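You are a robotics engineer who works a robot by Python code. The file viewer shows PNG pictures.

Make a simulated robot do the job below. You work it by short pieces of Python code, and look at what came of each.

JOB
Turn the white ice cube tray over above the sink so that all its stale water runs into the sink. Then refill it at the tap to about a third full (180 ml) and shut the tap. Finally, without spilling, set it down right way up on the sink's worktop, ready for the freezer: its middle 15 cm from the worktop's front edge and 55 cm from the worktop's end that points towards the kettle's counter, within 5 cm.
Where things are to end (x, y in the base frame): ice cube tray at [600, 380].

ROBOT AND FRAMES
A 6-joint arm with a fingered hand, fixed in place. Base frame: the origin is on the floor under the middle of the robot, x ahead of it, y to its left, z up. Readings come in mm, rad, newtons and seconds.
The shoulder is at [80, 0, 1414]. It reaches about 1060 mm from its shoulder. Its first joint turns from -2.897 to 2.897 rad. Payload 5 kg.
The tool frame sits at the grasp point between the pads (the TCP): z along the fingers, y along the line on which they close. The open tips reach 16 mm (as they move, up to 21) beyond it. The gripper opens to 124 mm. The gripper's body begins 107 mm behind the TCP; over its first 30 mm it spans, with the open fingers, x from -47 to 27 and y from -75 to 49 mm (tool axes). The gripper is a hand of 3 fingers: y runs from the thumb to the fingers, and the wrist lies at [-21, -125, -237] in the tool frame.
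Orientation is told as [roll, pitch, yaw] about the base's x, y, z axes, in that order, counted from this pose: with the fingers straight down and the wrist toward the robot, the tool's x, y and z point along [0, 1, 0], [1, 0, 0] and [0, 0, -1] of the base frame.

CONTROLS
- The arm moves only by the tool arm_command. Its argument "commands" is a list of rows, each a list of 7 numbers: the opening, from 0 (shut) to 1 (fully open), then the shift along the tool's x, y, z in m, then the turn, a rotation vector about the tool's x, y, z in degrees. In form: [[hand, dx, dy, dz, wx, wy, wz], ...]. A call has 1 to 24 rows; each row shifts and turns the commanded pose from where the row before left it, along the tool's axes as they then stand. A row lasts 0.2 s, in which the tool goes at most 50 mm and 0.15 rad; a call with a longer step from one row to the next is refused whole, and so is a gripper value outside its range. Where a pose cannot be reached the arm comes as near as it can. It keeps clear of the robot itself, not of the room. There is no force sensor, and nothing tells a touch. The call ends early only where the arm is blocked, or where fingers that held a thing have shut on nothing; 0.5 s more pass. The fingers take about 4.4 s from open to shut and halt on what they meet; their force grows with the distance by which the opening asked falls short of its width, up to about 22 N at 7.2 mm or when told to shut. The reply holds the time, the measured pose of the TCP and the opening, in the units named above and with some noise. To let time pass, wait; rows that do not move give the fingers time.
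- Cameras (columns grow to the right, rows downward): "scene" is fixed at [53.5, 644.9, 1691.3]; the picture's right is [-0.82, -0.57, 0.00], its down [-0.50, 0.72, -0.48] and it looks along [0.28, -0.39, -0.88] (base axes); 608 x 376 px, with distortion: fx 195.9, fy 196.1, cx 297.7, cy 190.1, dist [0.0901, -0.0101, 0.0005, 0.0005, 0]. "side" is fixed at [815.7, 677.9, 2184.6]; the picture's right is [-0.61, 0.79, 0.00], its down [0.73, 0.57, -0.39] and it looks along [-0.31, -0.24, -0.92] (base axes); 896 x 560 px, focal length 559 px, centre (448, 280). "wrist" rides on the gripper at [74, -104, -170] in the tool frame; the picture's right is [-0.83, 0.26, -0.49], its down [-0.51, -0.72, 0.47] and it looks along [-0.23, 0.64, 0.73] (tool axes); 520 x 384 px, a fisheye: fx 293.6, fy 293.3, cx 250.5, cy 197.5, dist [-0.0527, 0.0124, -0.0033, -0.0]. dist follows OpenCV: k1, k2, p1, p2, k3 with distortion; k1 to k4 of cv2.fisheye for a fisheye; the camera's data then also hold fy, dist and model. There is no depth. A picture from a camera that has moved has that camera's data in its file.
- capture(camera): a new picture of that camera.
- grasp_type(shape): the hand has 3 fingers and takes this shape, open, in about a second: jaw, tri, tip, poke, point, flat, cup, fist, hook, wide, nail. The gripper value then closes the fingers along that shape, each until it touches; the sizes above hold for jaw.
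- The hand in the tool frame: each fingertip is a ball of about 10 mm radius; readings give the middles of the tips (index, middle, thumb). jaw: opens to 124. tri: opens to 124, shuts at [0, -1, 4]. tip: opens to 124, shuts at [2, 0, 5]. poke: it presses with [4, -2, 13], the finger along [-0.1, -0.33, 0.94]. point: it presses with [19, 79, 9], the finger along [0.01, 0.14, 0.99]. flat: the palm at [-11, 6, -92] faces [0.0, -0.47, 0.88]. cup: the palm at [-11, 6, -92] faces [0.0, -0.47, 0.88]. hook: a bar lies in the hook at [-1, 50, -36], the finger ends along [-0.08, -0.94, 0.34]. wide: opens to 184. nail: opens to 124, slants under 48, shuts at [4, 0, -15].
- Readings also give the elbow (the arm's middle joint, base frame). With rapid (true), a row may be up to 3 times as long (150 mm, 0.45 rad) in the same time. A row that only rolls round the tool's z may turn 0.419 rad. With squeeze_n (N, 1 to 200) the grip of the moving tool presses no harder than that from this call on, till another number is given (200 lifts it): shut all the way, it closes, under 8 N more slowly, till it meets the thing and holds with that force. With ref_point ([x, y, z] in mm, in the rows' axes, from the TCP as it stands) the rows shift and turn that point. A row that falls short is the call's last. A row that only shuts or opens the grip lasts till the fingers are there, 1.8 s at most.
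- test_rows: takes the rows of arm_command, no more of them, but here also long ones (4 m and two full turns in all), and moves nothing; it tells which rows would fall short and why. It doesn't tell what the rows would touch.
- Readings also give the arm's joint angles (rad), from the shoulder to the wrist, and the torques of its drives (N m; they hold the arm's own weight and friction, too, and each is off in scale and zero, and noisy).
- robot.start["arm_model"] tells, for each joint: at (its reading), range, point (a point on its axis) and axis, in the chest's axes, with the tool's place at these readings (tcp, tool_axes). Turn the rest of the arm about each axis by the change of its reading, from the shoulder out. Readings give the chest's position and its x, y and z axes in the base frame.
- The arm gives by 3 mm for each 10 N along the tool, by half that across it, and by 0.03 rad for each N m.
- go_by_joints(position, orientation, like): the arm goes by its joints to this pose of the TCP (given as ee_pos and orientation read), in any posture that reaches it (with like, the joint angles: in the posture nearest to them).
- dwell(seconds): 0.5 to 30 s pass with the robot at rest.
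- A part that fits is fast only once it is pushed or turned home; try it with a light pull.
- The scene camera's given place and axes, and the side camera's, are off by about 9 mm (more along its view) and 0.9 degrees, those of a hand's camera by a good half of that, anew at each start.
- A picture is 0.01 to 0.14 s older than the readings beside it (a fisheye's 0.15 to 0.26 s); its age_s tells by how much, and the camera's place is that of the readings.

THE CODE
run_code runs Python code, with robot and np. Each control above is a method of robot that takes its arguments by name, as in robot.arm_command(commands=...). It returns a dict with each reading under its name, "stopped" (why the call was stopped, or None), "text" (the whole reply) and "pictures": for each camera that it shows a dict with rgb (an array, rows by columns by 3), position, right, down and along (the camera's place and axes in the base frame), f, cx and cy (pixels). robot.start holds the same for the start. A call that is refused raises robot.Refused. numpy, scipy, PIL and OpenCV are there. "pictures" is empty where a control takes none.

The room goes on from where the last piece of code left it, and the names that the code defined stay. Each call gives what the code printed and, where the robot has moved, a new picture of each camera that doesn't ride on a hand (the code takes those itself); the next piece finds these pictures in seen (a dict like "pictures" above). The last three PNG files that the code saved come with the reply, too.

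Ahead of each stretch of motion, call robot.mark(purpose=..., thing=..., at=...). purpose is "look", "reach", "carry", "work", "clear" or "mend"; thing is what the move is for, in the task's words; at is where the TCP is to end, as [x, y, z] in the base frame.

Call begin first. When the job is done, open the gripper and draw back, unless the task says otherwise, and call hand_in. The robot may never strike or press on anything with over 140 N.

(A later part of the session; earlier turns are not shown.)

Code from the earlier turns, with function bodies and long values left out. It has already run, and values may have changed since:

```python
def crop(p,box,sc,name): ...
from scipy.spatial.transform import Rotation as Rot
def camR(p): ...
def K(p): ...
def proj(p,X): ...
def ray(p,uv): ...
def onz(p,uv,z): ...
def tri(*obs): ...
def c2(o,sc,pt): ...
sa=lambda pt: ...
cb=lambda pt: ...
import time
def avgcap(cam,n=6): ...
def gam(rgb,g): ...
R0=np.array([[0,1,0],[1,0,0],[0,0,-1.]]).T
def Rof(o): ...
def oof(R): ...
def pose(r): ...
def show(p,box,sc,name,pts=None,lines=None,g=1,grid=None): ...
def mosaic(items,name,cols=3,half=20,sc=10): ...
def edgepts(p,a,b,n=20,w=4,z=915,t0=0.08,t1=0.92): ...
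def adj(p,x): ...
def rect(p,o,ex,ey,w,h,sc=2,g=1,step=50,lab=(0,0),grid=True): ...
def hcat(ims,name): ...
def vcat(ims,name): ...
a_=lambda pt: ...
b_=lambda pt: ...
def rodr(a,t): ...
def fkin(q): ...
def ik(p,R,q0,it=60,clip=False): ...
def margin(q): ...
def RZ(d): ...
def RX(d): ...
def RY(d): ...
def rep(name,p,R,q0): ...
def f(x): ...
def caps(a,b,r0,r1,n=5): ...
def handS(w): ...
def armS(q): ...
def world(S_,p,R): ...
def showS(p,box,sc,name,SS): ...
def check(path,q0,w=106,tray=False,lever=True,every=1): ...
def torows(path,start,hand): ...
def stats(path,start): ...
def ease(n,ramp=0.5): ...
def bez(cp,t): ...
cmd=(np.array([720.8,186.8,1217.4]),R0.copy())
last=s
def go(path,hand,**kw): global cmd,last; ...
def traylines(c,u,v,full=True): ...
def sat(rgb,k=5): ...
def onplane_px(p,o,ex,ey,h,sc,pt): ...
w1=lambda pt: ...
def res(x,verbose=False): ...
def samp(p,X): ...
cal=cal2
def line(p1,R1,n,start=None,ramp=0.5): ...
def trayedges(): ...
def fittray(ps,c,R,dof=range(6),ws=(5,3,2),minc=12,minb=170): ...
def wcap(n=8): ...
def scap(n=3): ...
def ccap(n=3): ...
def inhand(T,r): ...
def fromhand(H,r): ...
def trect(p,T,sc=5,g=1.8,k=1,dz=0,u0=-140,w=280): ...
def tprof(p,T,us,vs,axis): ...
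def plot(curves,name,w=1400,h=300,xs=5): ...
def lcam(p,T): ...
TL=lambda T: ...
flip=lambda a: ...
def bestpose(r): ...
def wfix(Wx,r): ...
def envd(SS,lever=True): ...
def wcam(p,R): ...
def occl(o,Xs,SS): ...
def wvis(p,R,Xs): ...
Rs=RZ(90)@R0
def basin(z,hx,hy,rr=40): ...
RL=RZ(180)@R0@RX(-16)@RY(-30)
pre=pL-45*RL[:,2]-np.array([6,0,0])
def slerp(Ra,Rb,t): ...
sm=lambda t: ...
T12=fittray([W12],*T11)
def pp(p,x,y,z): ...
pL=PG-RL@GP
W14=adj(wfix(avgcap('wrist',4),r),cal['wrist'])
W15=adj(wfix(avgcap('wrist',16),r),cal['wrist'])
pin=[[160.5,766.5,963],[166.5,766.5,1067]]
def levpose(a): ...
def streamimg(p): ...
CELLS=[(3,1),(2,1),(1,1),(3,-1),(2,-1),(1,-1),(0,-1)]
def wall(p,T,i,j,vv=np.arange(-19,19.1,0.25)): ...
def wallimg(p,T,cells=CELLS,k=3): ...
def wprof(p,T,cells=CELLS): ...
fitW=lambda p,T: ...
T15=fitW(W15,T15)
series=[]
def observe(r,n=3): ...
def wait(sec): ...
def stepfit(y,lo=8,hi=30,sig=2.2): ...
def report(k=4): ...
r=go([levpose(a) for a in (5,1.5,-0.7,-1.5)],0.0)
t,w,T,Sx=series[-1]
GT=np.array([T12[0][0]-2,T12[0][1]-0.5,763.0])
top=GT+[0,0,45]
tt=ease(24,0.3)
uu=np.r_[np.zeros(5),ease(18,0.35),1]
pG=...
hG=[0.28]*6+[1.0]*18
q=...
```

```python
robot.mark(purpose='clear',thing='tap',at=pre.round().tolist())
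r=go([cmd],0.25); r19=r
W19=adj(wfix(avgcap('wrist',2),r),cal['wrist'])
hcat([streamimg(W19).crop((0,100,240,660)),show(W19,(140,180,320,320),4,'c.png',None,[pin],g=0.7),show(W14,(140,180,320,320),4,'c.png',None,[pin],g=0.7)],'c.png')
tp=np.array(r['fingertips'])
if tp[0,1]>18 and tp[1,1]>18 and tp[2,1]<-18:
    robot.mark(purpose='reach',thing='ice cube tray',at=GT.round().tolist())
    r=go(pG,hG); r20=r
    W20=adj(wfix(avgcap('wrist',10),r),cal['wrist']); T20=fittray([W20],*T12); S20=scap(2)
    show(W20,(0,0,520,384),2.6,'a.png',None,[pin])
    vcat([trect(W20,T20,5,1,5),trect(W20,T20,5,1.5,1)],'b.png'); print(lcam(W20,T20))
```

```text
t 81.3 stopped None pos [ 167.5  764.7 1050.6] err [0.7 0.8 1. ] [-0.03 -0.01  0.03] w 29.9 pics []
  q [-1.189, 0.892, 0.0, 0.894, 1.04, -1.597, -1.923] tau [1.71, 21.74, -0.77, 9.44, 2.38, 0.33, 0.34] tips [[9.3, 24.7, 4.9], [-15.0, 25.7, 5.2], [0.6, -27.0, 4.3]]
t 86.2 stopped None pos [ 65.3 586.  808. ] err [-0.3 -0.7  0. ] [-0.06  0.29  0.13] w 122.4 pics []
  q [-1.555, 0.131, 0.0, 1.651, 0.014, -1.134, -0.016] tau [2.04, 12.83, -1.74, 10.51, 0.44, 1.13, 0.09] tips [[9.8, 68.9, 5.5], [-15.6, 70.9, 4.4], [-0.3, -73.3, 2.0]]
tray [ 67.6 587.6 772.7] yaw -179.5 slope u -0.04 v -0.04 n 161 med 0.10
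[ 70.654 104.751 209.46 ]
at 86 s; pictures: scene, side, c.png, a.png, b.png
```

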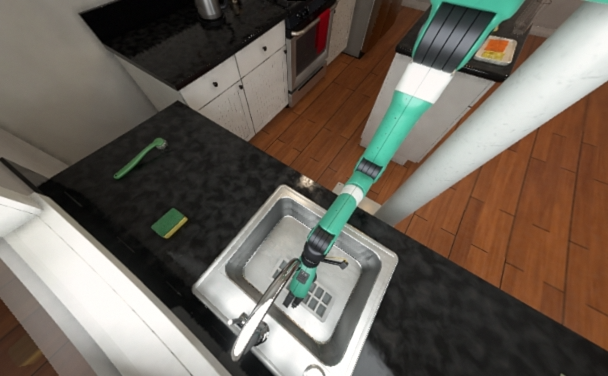

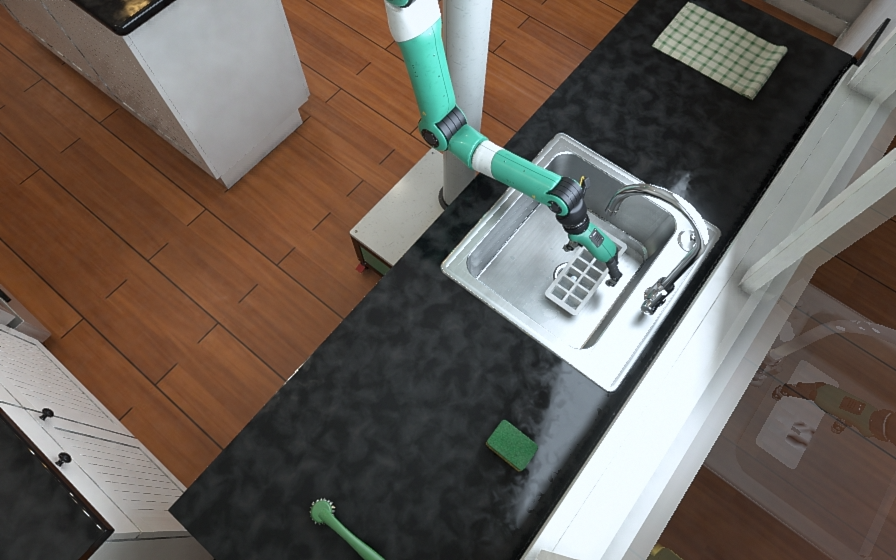

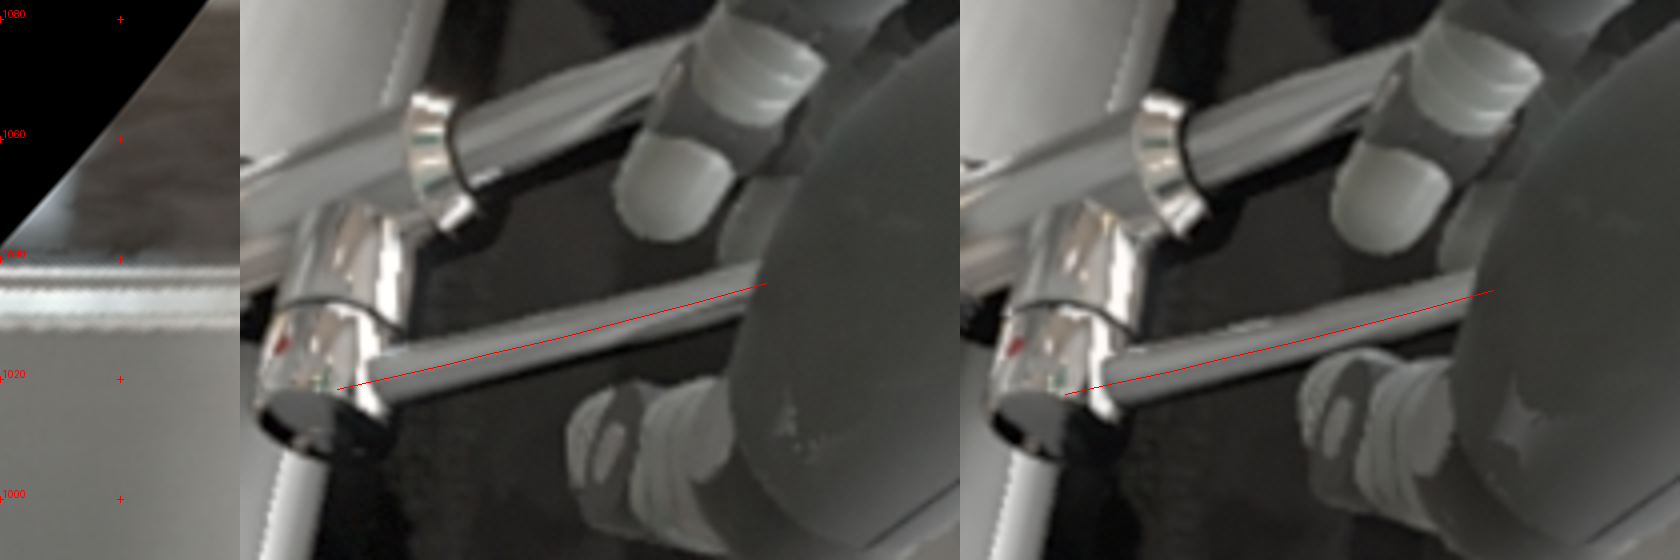

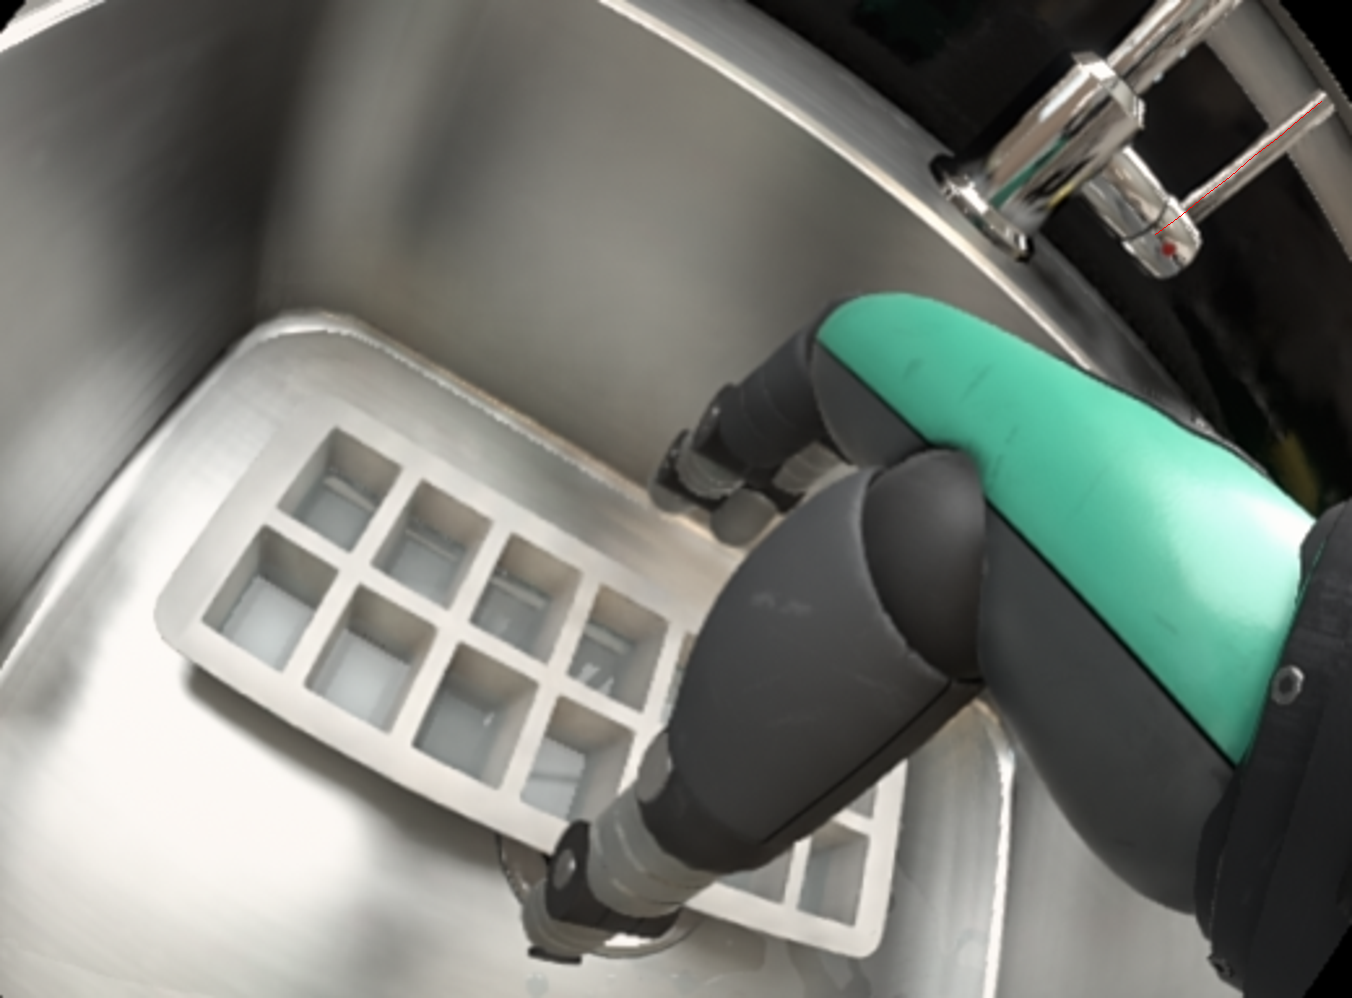

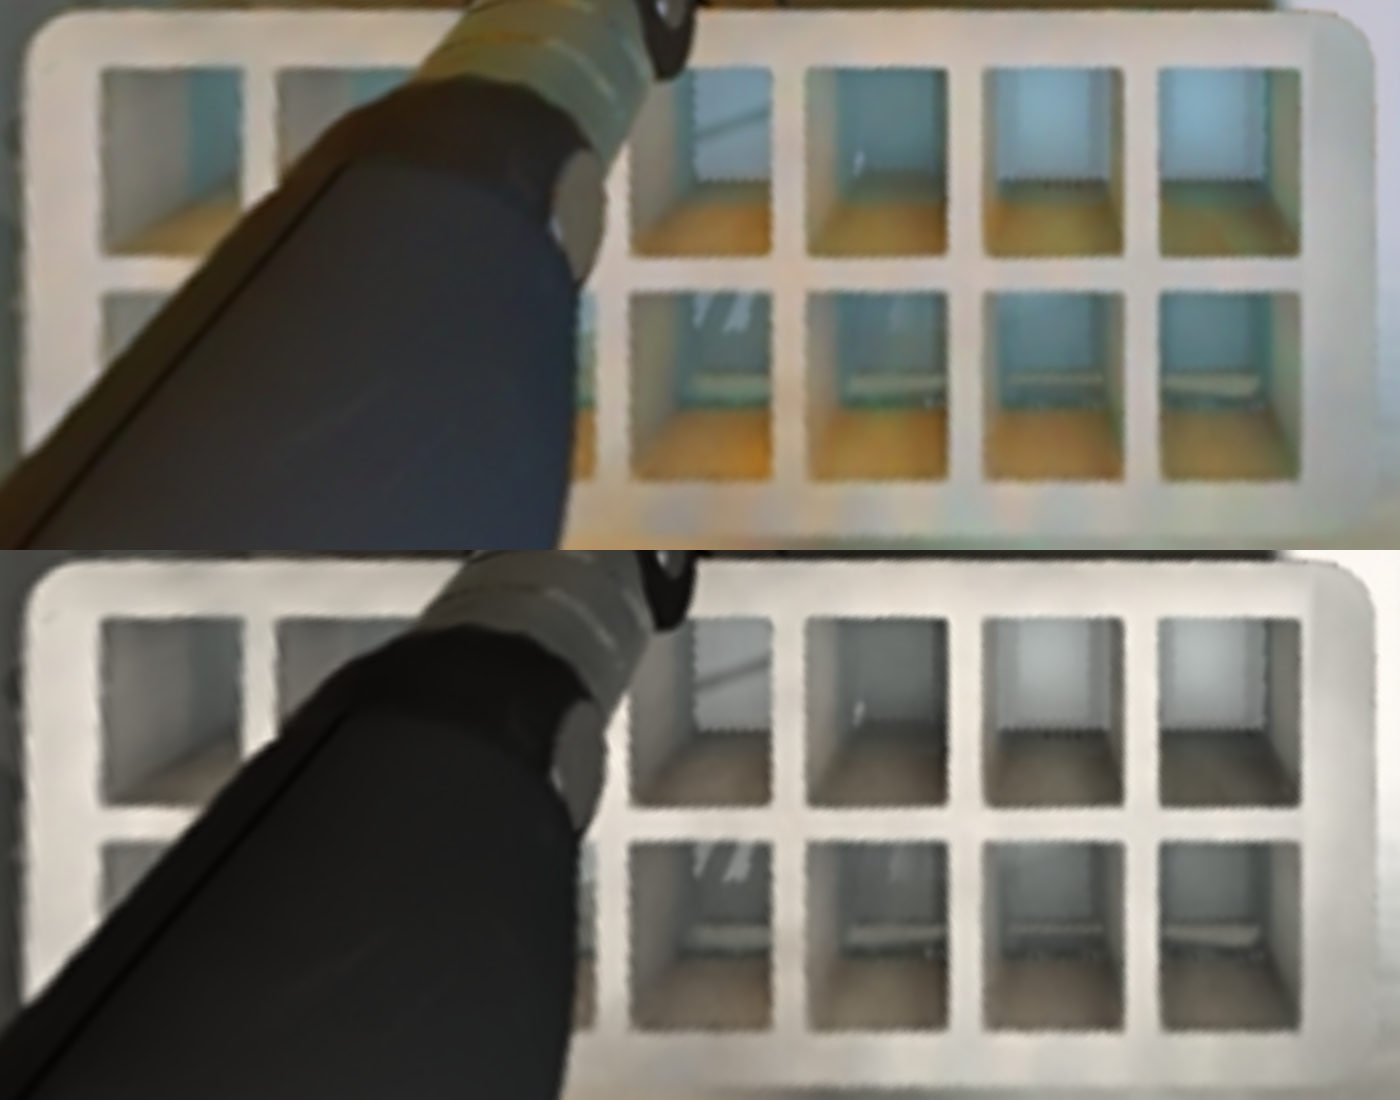

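```python
GT=np.array([65.8,587.0,762.7]); Rg=RZ(90.4)@R0
robot.mark(purpose='reach',thing='ice cube tray',at=GT.round().tolist())
r=go(line(GT,Rg,5),1.0); r21=r
r=go([cmd]*2,0.0); r22=r
W22=adj(wfix(avgcap('wrist',5),r),cal['wrist']); T22=fittray([W22],*T20); H22=inhand(T22,r); print(lcam(W22,T22))
if 85<r['width']<110 and np.abs(T22[1][2,:2]).max()<0.03:
    robot.mark(purpose='carry',thing='ice cube tray',at=[600,376,932])
    r=go(line(cmd[0]+[0,0,30],Rg,6),0.0); r23=r
    W23=adj(wfix(avgcap('wrist',5),r),cal['wrist']); T23=fittray([W23],*fromhand(H22,r)); H23=inhand(T23,r); print(lcam(W23,T23),H23)
    show(W23,(0,0,520,384),2.4,'a.png',None,TL(T23))
```

```text
t 87.6 stopped None pos [ 66.2 586.3 762.7] err [ 0.4 -0.7  0. ] [ 0.23  0.23 -0.27] w 122.4 pics []
  q [-1.553, 0.124, 0.0, 1.538, 0.017, -1.012, -0.021] tau [1.7, 10.67, -1.48, 9.58, 0.21, 0.8, 0.11] tips [[9.5, 69.8, 4.8], [-15.6, 70.9, 4.4], [-0.3, -73.3, 2.0]]
t 89.6 stopped None pos [ 66.  585.9 762.1] err [ 0.2 -1.1 -0.6] [ 0.23  0.34 -0.27] w 94.2 pics []
  q [-1.553, 0.122, 0.0, 1.536, 0.019, -1.009, -0.023] tau [1.04, 11.83, -1.33, 10.56, 0.14, 1.03, 0.18] tips [[9.5, 64.0, 5.9], [-16.5, 57.3, 4.8], [0.1, -54.5, 3.1]]
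tray [ 67.6 586.6 773.9] yaw -179.9 slope u 0.01 v 1.10 n 164 med 0.11
[ 69.335 109.049 159.575]
t 91.9 stopped None pos [ 65.4 586.7 793. ] err [-0.4 -0.3  0.3] [ 0.17  0.23 -0.27] w 95.0 pics []
  q [-1.553, 0.129, 0.0, 1.613, 0.016, -1.094, -0.019] tau [1.54, 13.04, -1.8, 10.74, 0.37, 1.27, 0.22] tips [[8.2, 61.9, 5.9], [-16.5, 57.3, 4.8], [-0.8, -54.9, 2.7]]
tray [ 68.1 587.6 805.1] yaw -179.4 slope u -0.89 v 0.89 n 161 med 0.11
[ 68.477 107.158 161.024] (array([ -2.61 ,   0.965, -12.1  ]), array([[ 1.   , -0.007,  0.02 ],
       [-0.008, -1.   ,  0.018],
       [ 0.019, -0.019, -1.   ]]))
at 93 s; pictures: scene, side, a.png
```

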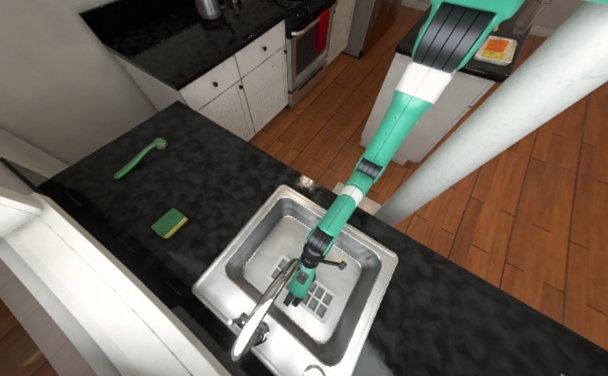

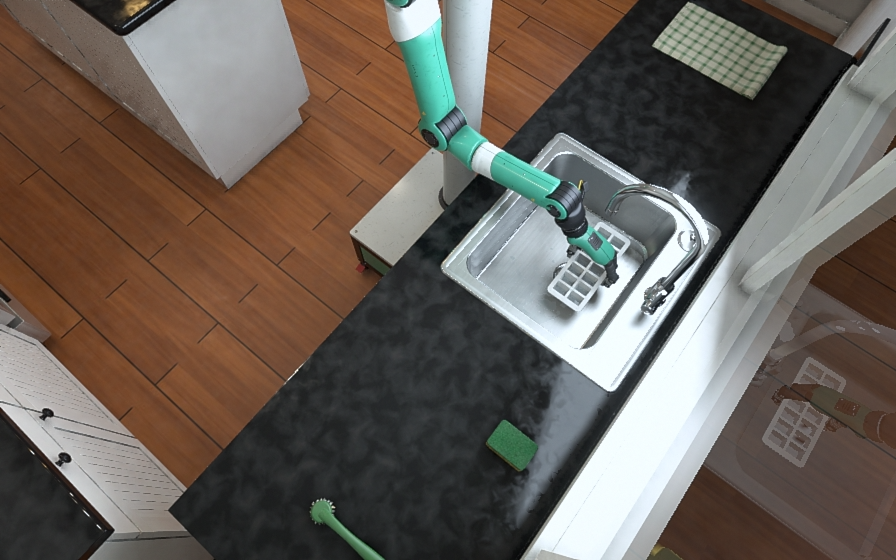

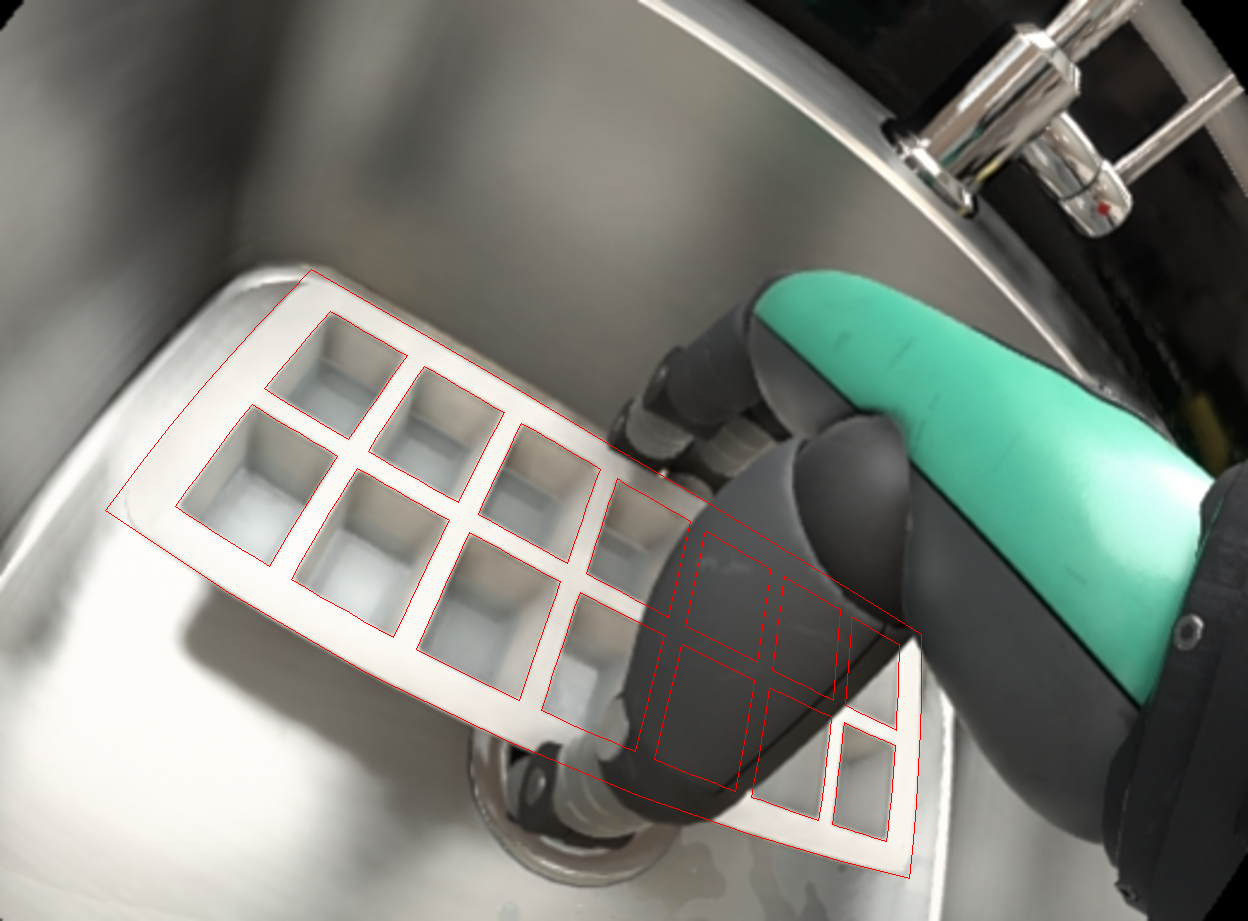

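```python
W24=adj(wfix(avgcap('wrist',5),r),cal['wrist']); T24=fittray([W24],*T23); H24=inhand(T24,r); print(lcam(W24,T24))
def levelR(T,R):
    n=T[1][:,2]; return Rot.from_rotvec(np.cross(n,[0,0,1])).as_matrix()@R
Rl=levelR(T24,cmd[1])
pU=[(bez([cmd[0],[68,580,880],[110,510,930],[175,485,982]],t),slerp(cmd[1],Rl,min(1,3*t))) for t in ease(18)]
stats(pU,cmd); check(pU,last['joint angles'],95,tray=True,every=2)
if np.abs(T24[1][2,:2]).max()<0.025:
    robot.mark(purpose='carry',thing='ice cube tray',at=[600,376,932])
    r=go(pU,0.0); r25=r
    W25=adj(wfix(avgcap('wrist',5),r),cal['wrist']); T25=fittray([W25],*fromhand(H24,r)); H25=inhand(T25,r); print(lcam(W25,T25),H25)
    show(W25,(0,0,520,384),2.4,'a.png',None,TL(T25)+[pin])
```

```text
tray [ 67.9 587.6 805.1] yaw -179.5 slope u -0.70 v 1.06 n 161 med 0.10
[ 68.702 107.723 160.455]
n 18 max step 24.8 mm 0.006 rad; max hor acc 83 ver 94 mm/s2
0 [ 66. 587. 793.] [-1.55  0.13  1.61  0.02 -1.1  -0.03] e0.000 m0.91 dq0.01 hand [ 36.  73. 168.] arm [ 36.  85. 321.] tray [ 30. 144. 197.]
2 [ 66. 586. 804.] [-1.55  0.13  1.64  0.02 -1.12 -0.03] e0.000 m0.89 dq0.02 hand [ 41.  68. 169.] arm [ 39.  81. 321.] tray [ 40. 138. 198.]
4 [ 69. 580. 829.] [-1.54  0.12  1.72  0.03 -1.18 -0.04] e0.000 m0.82 dq0.04 hand [ 49.  63. 175.] arm [ 47.  76. 325.] tray [ 59. 129. 204.]
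6 [ 79. 566. 863.] [-1.52  0.1   1.84  0.05 -1.27 -0.06] e0.000 m0.73 dq0.06 hand [ 67.  59. 190.] arm [ 57.  84. 341.] tray [ 72. 130. 218.]
8 [ 97. 543. 901.] [-1.47  0.07  1.97  0.08 -1.38 -0.09] e0.000 m0.60 dq0.07 hand [ 94.  62. 213.] arm [ 71. 109. 364.] tray [ 91. 148. 241.]
10 [122. 517. 934.] [-1.4   0.06  2.09  0.12 -1.49 -0.14] e0.000 m0.48 dq0.05 hand [105.  49. 238.] arm [ 84. 140. 391.] tray [ 69. 153. 266.]
12 [148. 498. 959.] [-1.32  0.06  2.16  0.17 -1.58 -0.19] e0.000 m0.40 dq0.04 hand [ 93.  47. 257.] arm [ 94. 167. 413.] tray [ 48. 129. 285.]
14 [167. 488. 975.] [-1.27  0.07  2.2   0.2  -1.63 -0.23] e0.000 m0.37 dq0.02 hand [ 92.  54. 261.] arm [ 99. 185. 425.] tray [ 45. 116. 295.]
16 [174. 485. 982.] [-1.25  0.08  2.21  0.21 -1.66 -0.24] e0.000 m0.35 dq0.01 hand [ 93.  59. 262.] arm [100. 193. 429.] tray [ 47. 111. 298.]
17 [175. 485. 982.] [-1.25  0.08  2.21  0.21 -1.66 -0.24] e0.000 m0.35 dq0.00 hand [ 93.  60. 263.] arm [100. 193. 429.] tray [ 47. 110. 299.]
t 96.6 stopped None pos [175.4 483.6 982.2] err [ 0.4 -1.4  0.2] [ 0.15 -0.07  0.25] w 96.3 pics []
  q [-1.244, 0.079, 0.0, 2.213, 0.215, -1.655, -0.244] tau [1.49, 10.74, -0.7, 10.04, 0.76, 1.33, 0.12] tips [[9.2, 64.9, 6.8], [-16.5, 57.3, 4.8], [-0.8, -54.9, 2.7]]
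tray [177.2 484.6 993.2] yaw -179.0 slope u -3.69 v 0.56 n 162 med 0.19
[ 58.859 109.505 163.589] (array([ -1.729,   1.23 , -11.014]), array([[ 0.997, -0.005,  0.075],
       [-0.007, -1.   ,  0.03 ],
       [ 0.075, -0.031, -0.997]]))
at 97 s; pictures: scene, side, a.png
```

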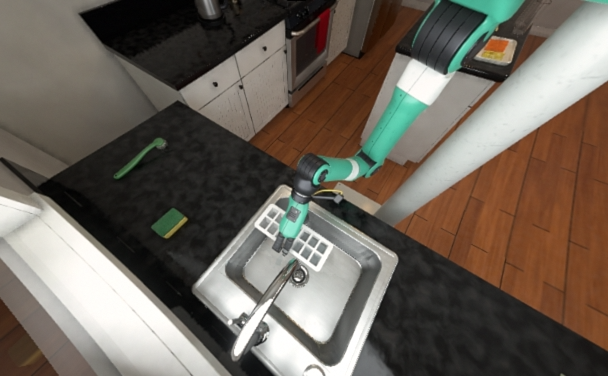

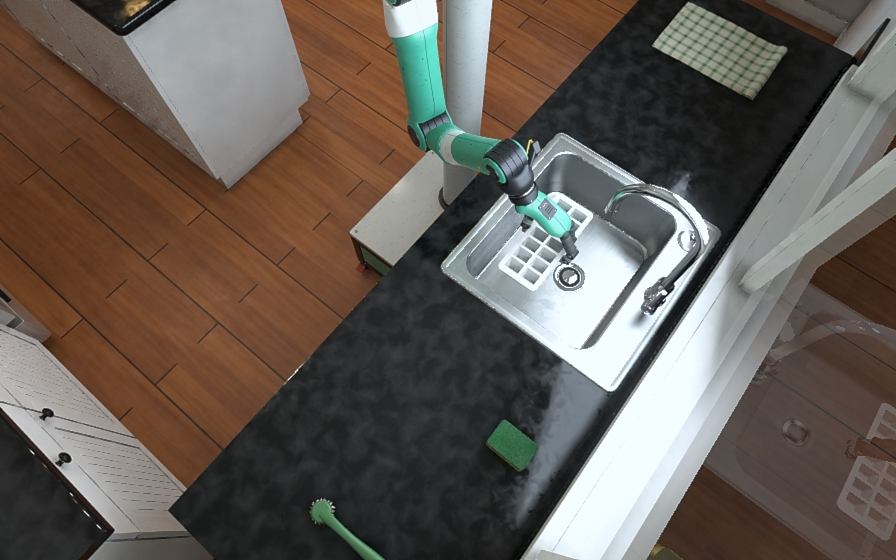

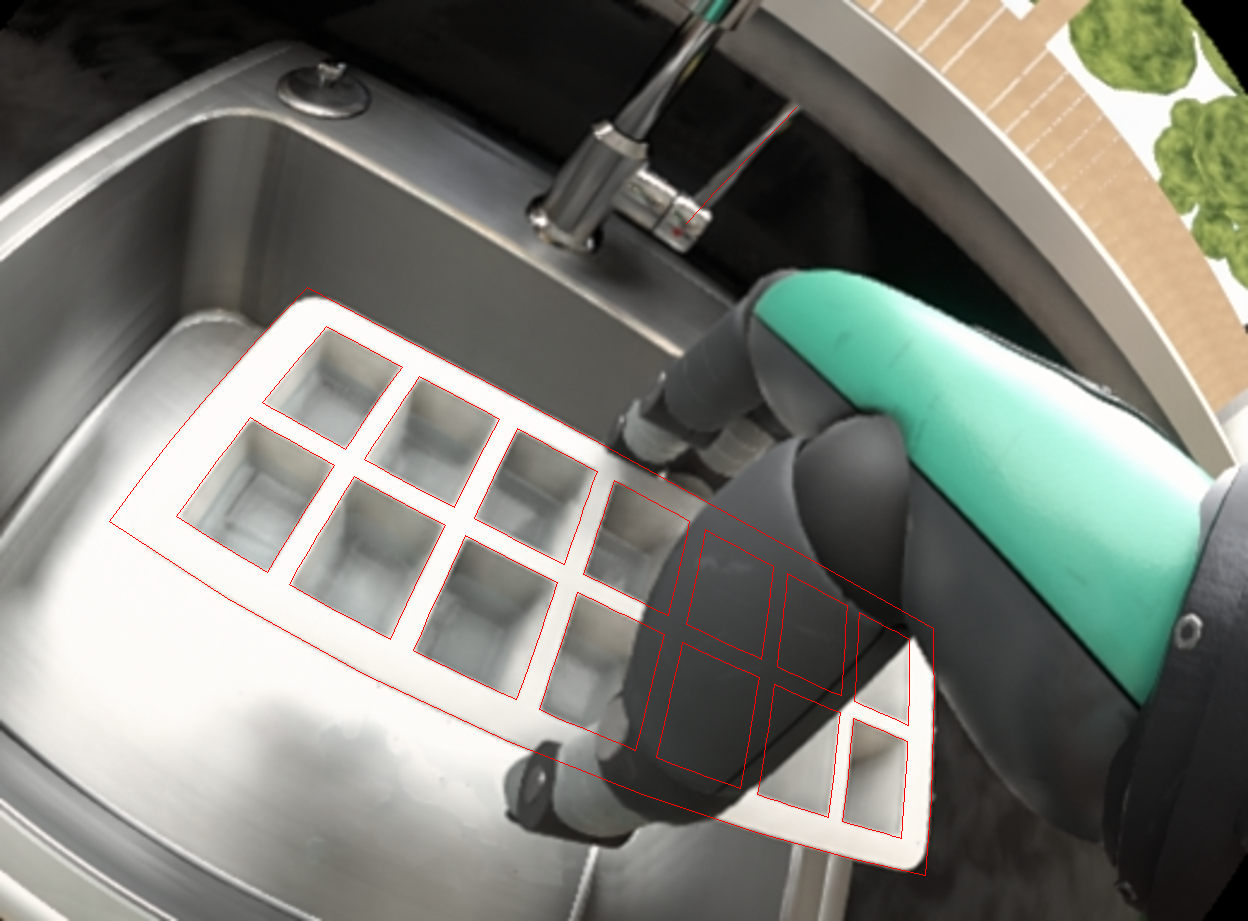

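```python
Hc=H25
def look(r,n=1):
    global Hc
    Wx=adj(wfix(avgcap('wrist',n),r),cal['wrist']); T=fittray([Wx],*fromhand(Hc,r),ws=(8,5,3,2)); Hc=inhand(T,r); print('   in hand',Hc[0].round(1),np.degrees(np.arcsin(Hc[1][2,:2])).round(2)); return Wx,T
def aimR(T,R,su=0.):
    u=T[1][:,0].copy();u[2]=0;u/=np.linalg.norm(u); nt=np.array([0,0,1.])*np.cos(np.radians(su))-u*np.sin(np.radians(su))
    return Rot.from_rotvec(np.cross(T[1][:,2],nt)).as_matrix()@R
Wx,T=look(last)
robot.mark(purpose='mend',thing='ice cube tray',at=[175,485,982])
r=go(line(cmd[0],aimR(T,cmd[1],0.8),5),0.0)
Wx,T=look(r)
r=wait(1.0); Wx,T=look(r,2)
show(Wx,(180,150,340,370),5,'a.png',None,g=0.6)
vcat([trect(Wx,T,5,1,5),trect(Wx,T,5,1.5,1)],'b.png'); print(lcam(Wx,T))
Sx=scap(1);Cx=ccap(1);hcat([show(Sx,(500,190,600,290),7,'c.png'),show(Cx,(250,200,340,280),8.75,'c.png')],'c.png')
```

```text
tray [177.  485.2 993.3] yaw -179.5 slope u -0.22 v 0.11 n 164 med 0.11
   in hand [ -1.5   1.8 -11.1] [ 0.86 -1.31]
t 101.1 stopped None pos [173.  484.6 982.8] err [-2.  -0.4  0.8] [ 0.04  0.28 -0.07] w 96.7 pics []
  q [-1.234, 0.082, 0.0, 2.21, 0.237, -1.656, -0.232] tau [0.98, 11.25, -0.75, 10.11, 0.98, 1.3, 0.33] tips [[8.0, 64.4, 6.0], [-14.9, 58.2, 4.8], [0.6, -54.4, 3.7]]
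tray [176.4 486.2 994. ] yaw -179.9 slope u 2.04 v -0.04 n 167 med 0.11
   in hand [ -3.1   1.8 -11.3] [-0.03 -1.16]
102.4 [173.1, 484.6, 982.8] 95.5 [[8.0, 64.4, 6.0], [-15.9, 58.2, 5.2], [0.6, -54.4, 3.7]] None
tray [177.2 486.3 993.8] yaw -179.8 slope u 2.84 v -0.08 n 161 med 0.11
   in hand [ -3.7   1.9 -11.1] [-0.72 -1.13]
[ 72.655 109.473 158.656]
at 104 s; pictures: scene, side, a.png, b.png, c.png
```

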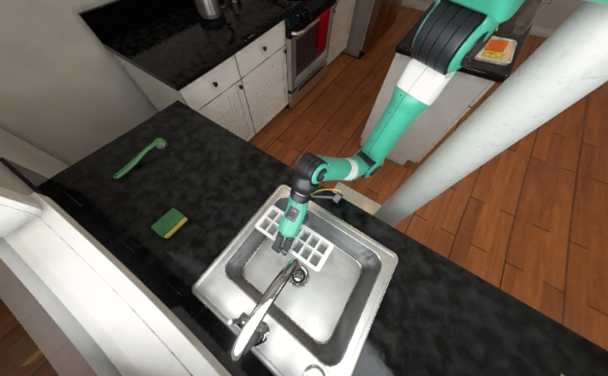

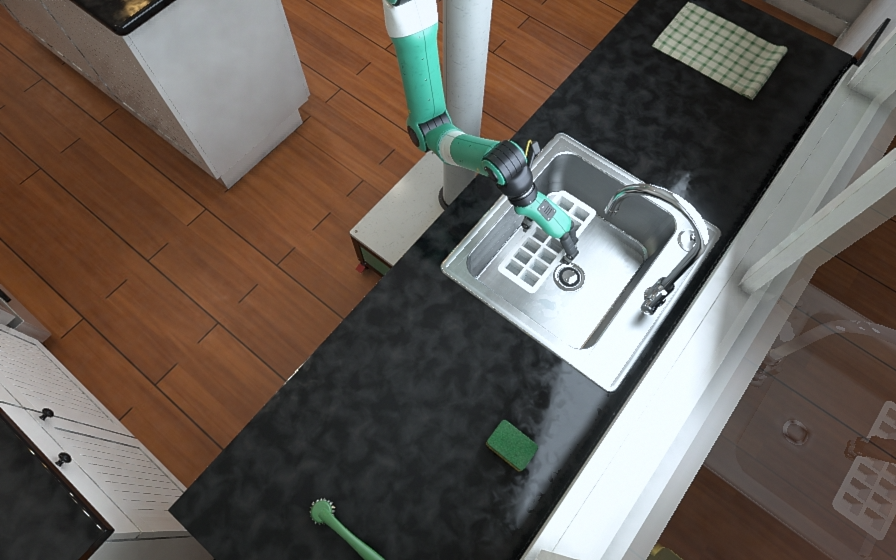

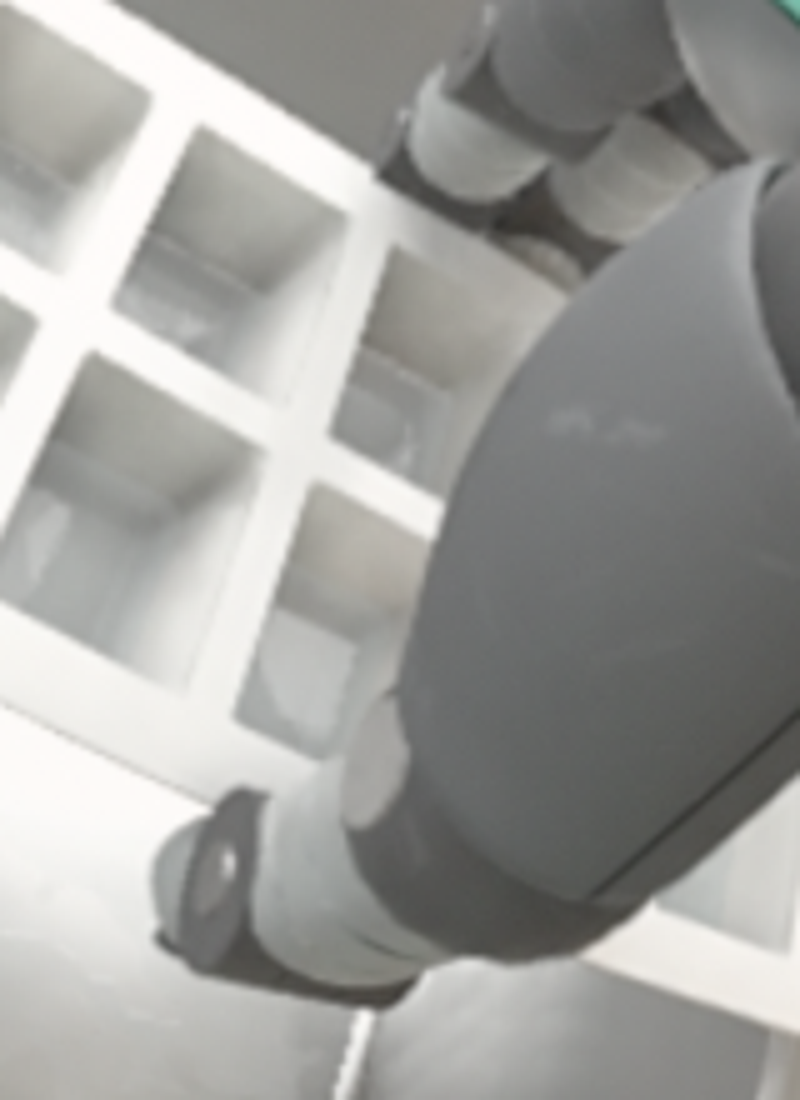

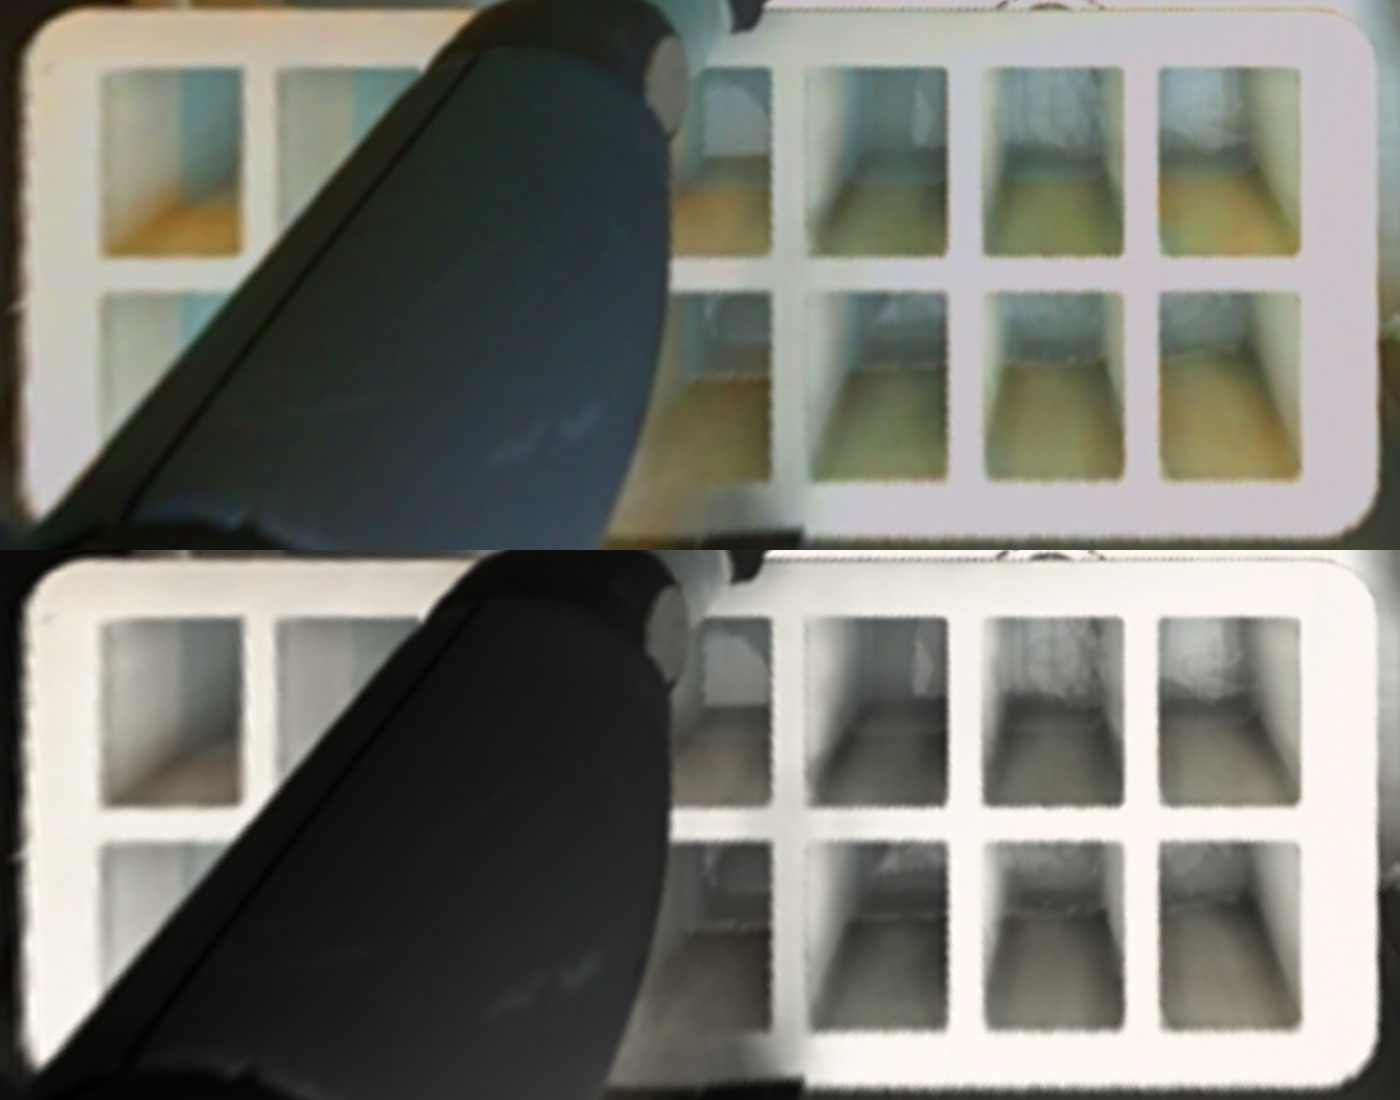

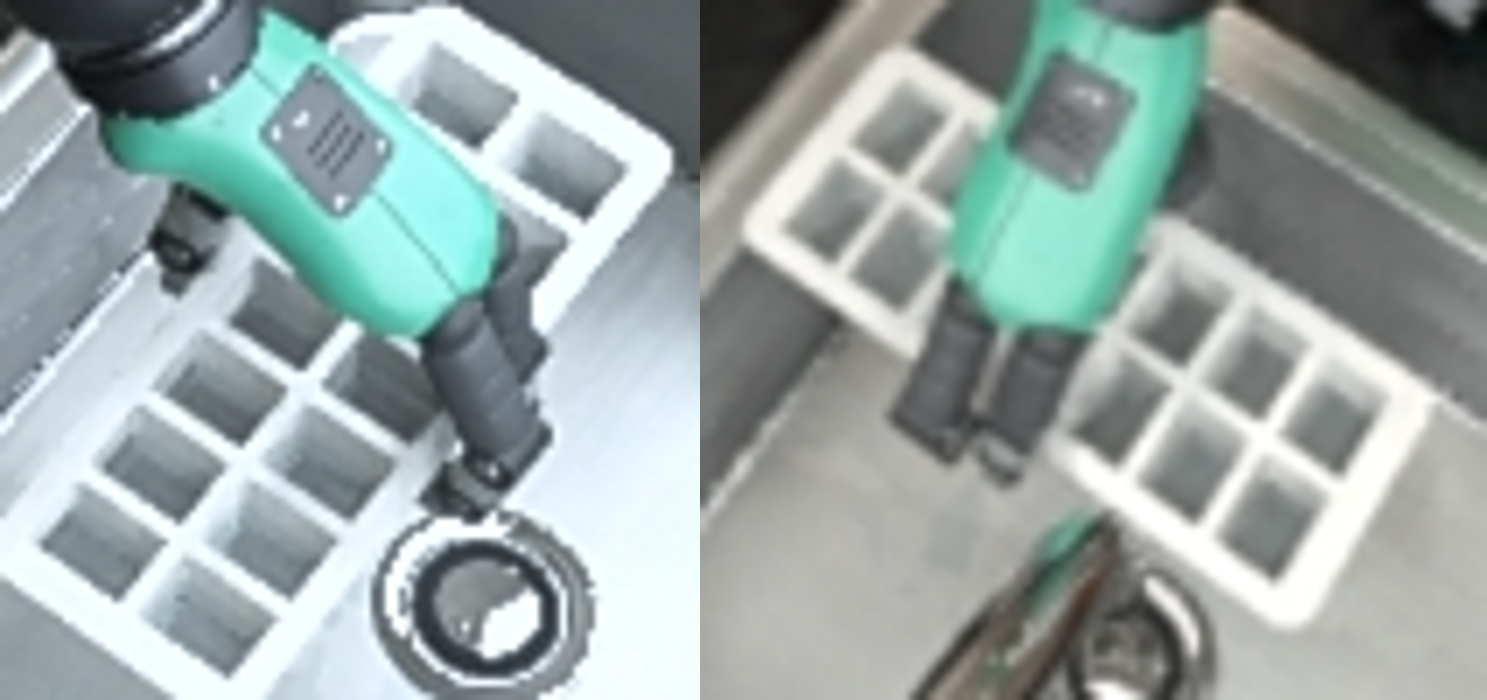

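```python
for i in range(10):
    Wx,T=look(last)
    if abs(T[1][2,0])>0.075: break
    time.sleep(0.1)
vcat([trect(Wx,T,5,1,5),trect(Wx,T,5,1.5,1)],'b.png'); print(lcam(Wx,T))
```

```text
tray [176.9 486.4 994.3] yaw -179.6 slope u 2.84 v 0.04 n 163 med 0.11
   in hand [ -3.5   2.  -11.6] [-0.84 -1.25]
tray [176.9 486.4 994.3] yaw -179.6 slope u 2.84 v -0.00 n 163 med 0.18
   in hand [ -3.5   2.  -11.6] [-0.84 -1.2 ]
tray [176.9 486.4 994.3] yaw -179.6 slope u 2.84 v -0.02 n 163 med 0.12
   in hand [ -3.5   2.  -11.6] [-0.84 -1.19]
tray [176.9 486.4 994.4] yaw -179.6 slope u 2.86 v 0.03 n 163 med 0.18
   in hand [ -3.5   2.  -11.6] [-0.86 -1.24]
tray [176.9 486.4 994.3] yaw -179.6 slope u 2.85 v -0.00 n 162 med 0.11
   in hand [ -3.5   2.  -11.6] [-0.85 -1.2 ]
tray [176.9 486.4 994.3] yaw -179.6 slope u 2.86 v 0.03 n 162 med 0.11
   in hand [ -3.5   2.  -11.6] [-0.86 -1.24]
tray [176.9 486.4 994.4] yaw -179.6 slope u 2.88 v 0.03 n 161 med 0.20
   in hand [ -3.5   2.  -11.7] [-0.88 -1.24]
tray [176.9 486.4 994.3] yaw -179.6 slope u 2.85 v 0.00 n 163 med 0.11
   in hand [ -3.5   2.  -11.6] [-0.84 -1.21]
tray [176.9 486.4 994.4] yaw -179.6 slope u 2.87 v 0.03 n 161 med 0.20
   in hand [ -3.5   2.  -11.7] [-0.86 -1.24]
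tray [176.9 486.4 994.3] yaw -179.6 slope u 2.86 v 0.02 n 163 med 0.11
   in hand [ -3.5   2.  -11.6] [-0.85 -1.23]
[ 73.198 109.748 158.09 ]
at 104 s; pictures: b.png
```

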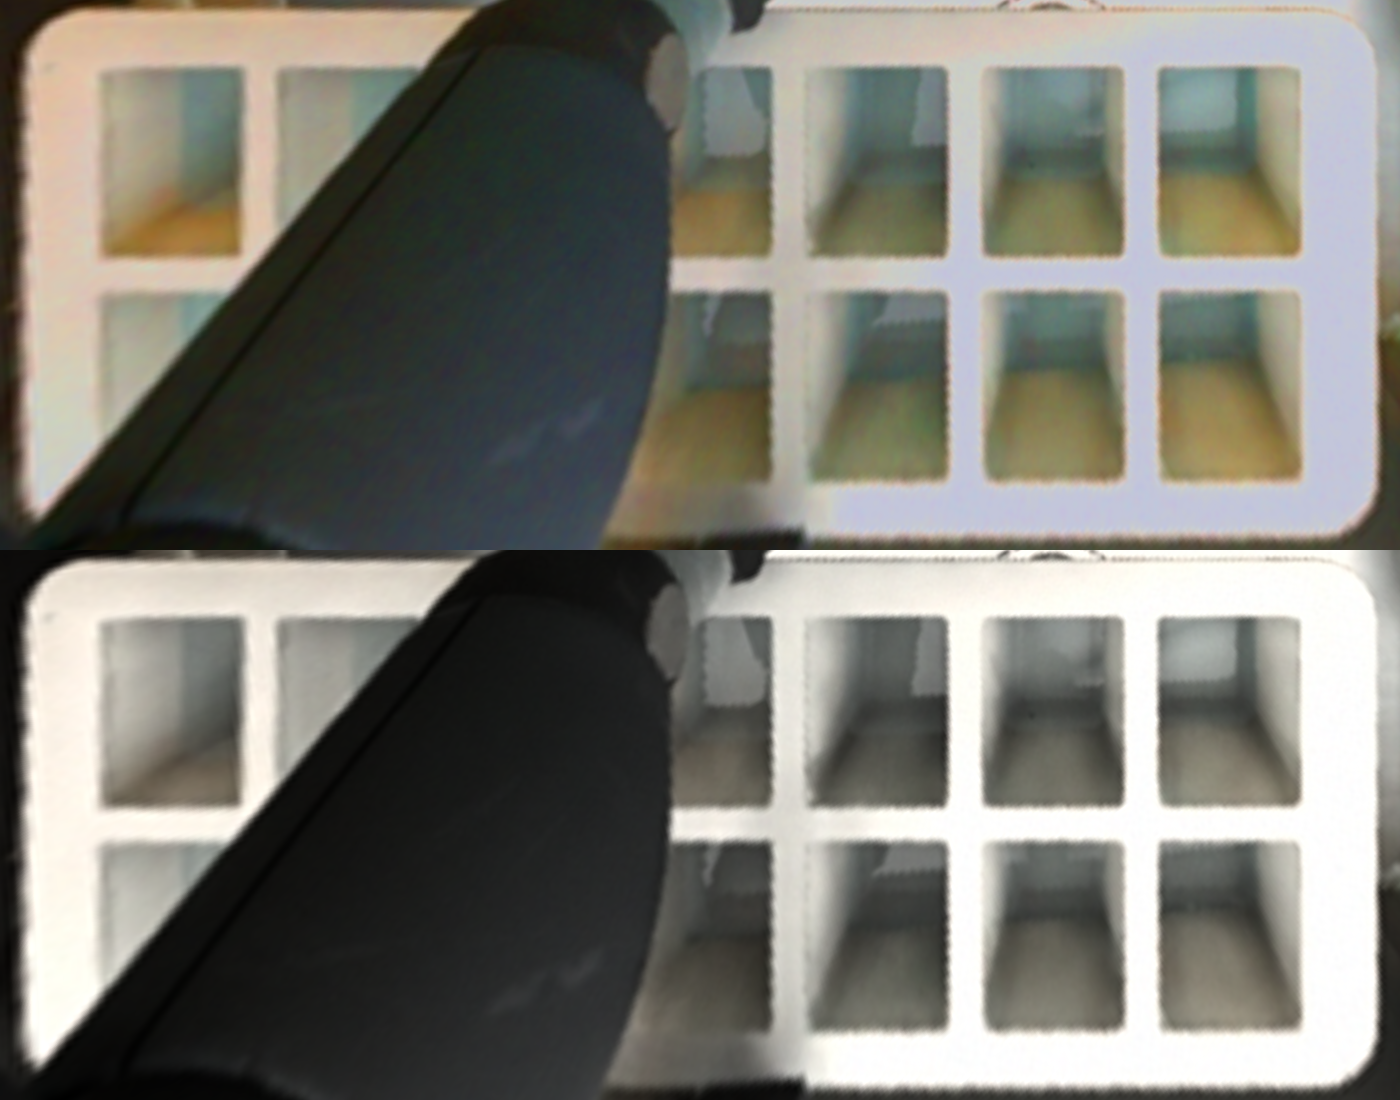

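```python
def gentle(p1,R1,n):
    p,R=cmd; p1=np.array(p1,float); Tt=n*0.2; out=[]
    for k in range(1,n+1):
        t=k/n; s_=t-np.sin(2*np.pi*t)/(2*np.pi); a=(p1-p)*2*np.pi*np.sin(2*np.pi*t)/Tt**2
        out.append((p+(p1-p)*s_,Rot.from_rotvec(np.cross([0,0,1],a/9810)).as_matrix()@slerp(R,R1,s_)))
    return out
print('hand slope',np.degrees(np.arcsin(cmd[1][2,:2])))
Rc=RY(-0.3)@cmd[1]; print(np.degrees(np.arcsin(Rc[2,:2])))
pK=gentle([380,433,975],Rc,24); stats(pK,cmd); check(pK,last['joint angles'],95,tray=True,every=4)
robot.mark(purpose='carry',thing='ice cube tray',at=[597,376,932])
r=go(pK,0.0)
for i in range(5): Wx,T=look(r)
vcat([trect(Wx,T,5,1,5),trect(Wx,T,5,1.5,1)],'b.png'); print(lcam(Wx,T))
```

```text
hand slope [1.729 1.164]
[1.429 1.162]
n 24 max step 17.5 mm 0.002 rad; max hor acc 57 ver 2 mm/s2
0 [175. 485. 982.] [-1.23  0.08  2.21  0.24 -1.66 -0.24] e0.000 m0.35 dq0.00 hand [ 93.  61. 263.] arm [100. 195. 430.] tray [ 44. 109. 299.]
4 [186. 482. 982.] [-1.2   0.08  2.2   0.26 -1.66 -0.26] e0.000 m0.35 dq0.01 hand [ 91.  72. 265.] arm [100. 203. 433.] tray [ 40. 109. 301.]
8 [229. 471. 980.] [-1.09  0.1   2.18  0.32 -1.68 -0.34] e0.000 m0.33 dq0.04 hand [ 82. 112. 276.] arm [101. 233. 443.] tray [ 39. 114. 312.]
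12 [294. 455. 978.] [-0.93  0.14  2.12  0.4  -1.7  -0.47] e0.000 m0.30 dq0.04 hand [ 53. 177. 293.] arm [103. 285. 459.] tray [ 40. 139. 329.]
16 [352. 440. 976.] [-0.81  0.19  2.05  0.46 -1.72 -0.57] e0.000 m0.29 dq0.02 hand [ 47. 234. 307.] arm [106. 332. 473.] tray [ 39. 178. 343.]
20 [377. 434. 975.] [-0.75  0.22  2.01  0.49 -1.73 -0.62] e0.000 m0.28 dq0.01 hand [ 47. 260. 314.] arm [107. 353. 479.] tray [ 39. 198. 350.]
23 [380. 433. 975.] [-0.75  0.22  2.    0.5  -1.73 -0.62] e0.000 m0.28 dq0.00 hand [ 47. 263. 315.] arm [108. 356. 480.] tray [ 39. 200. 351.]
t 109.6 stopped None pos [379.8 432.3 973.3] err [-0.2 -0.7 -1.7] [ 0.1   0.23 -0.13] w 97.0 pics []
  q [-0.742, 0.222, 0.0, 1.998, 0.501, -1.728, -0.62] tau [0.77, 12.69, -0.25, 9.7, 1.67, 1.16, 0.31] tips [[9.0, 64.8, 5.3], [-15.9, 58.2, 5.2], [0.6, -54.4, 3.7]]
tray [382.9 433.9 985.3] yaw -179.7 slope u 0.22 v -0.18 n 160 med 0.12
   in hand [ -2.8   1.9 -12.1] [ 1.44 -1.08]
tray [382.9 434.  985.2] yaw -179.8 slope u 0.68 v -0.18 n 161 med 0.11
   in hand [ -2.8   1.9 -12. ] [ 0.98 -1.08]
tray [383.  433.9 985.3] yaw -179.7 slope u 1.16 v -0.16 n 162 med 0.11
   in hand [ -2.8   1.9 -12. ] [ 0.5 -1.1]
tray [382.9 433.9 985.2] yaw -179.8 slope u 1.32 v -0.22 n 164 med 0.18
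   in hand [ -2.8   1.9 -12. ] [ 0.35 -1.03]
tray [383.  433.9 985.2] yaw -179.8 slope u 1.37 v -0.23 n 161 med 0.19
   in hand [ -2.8   1.9 -12. ] [ 0.29 -1.03]
[ 69.113 109.321 160.373]
at 111 s; pictures: scene, side, b.png
```

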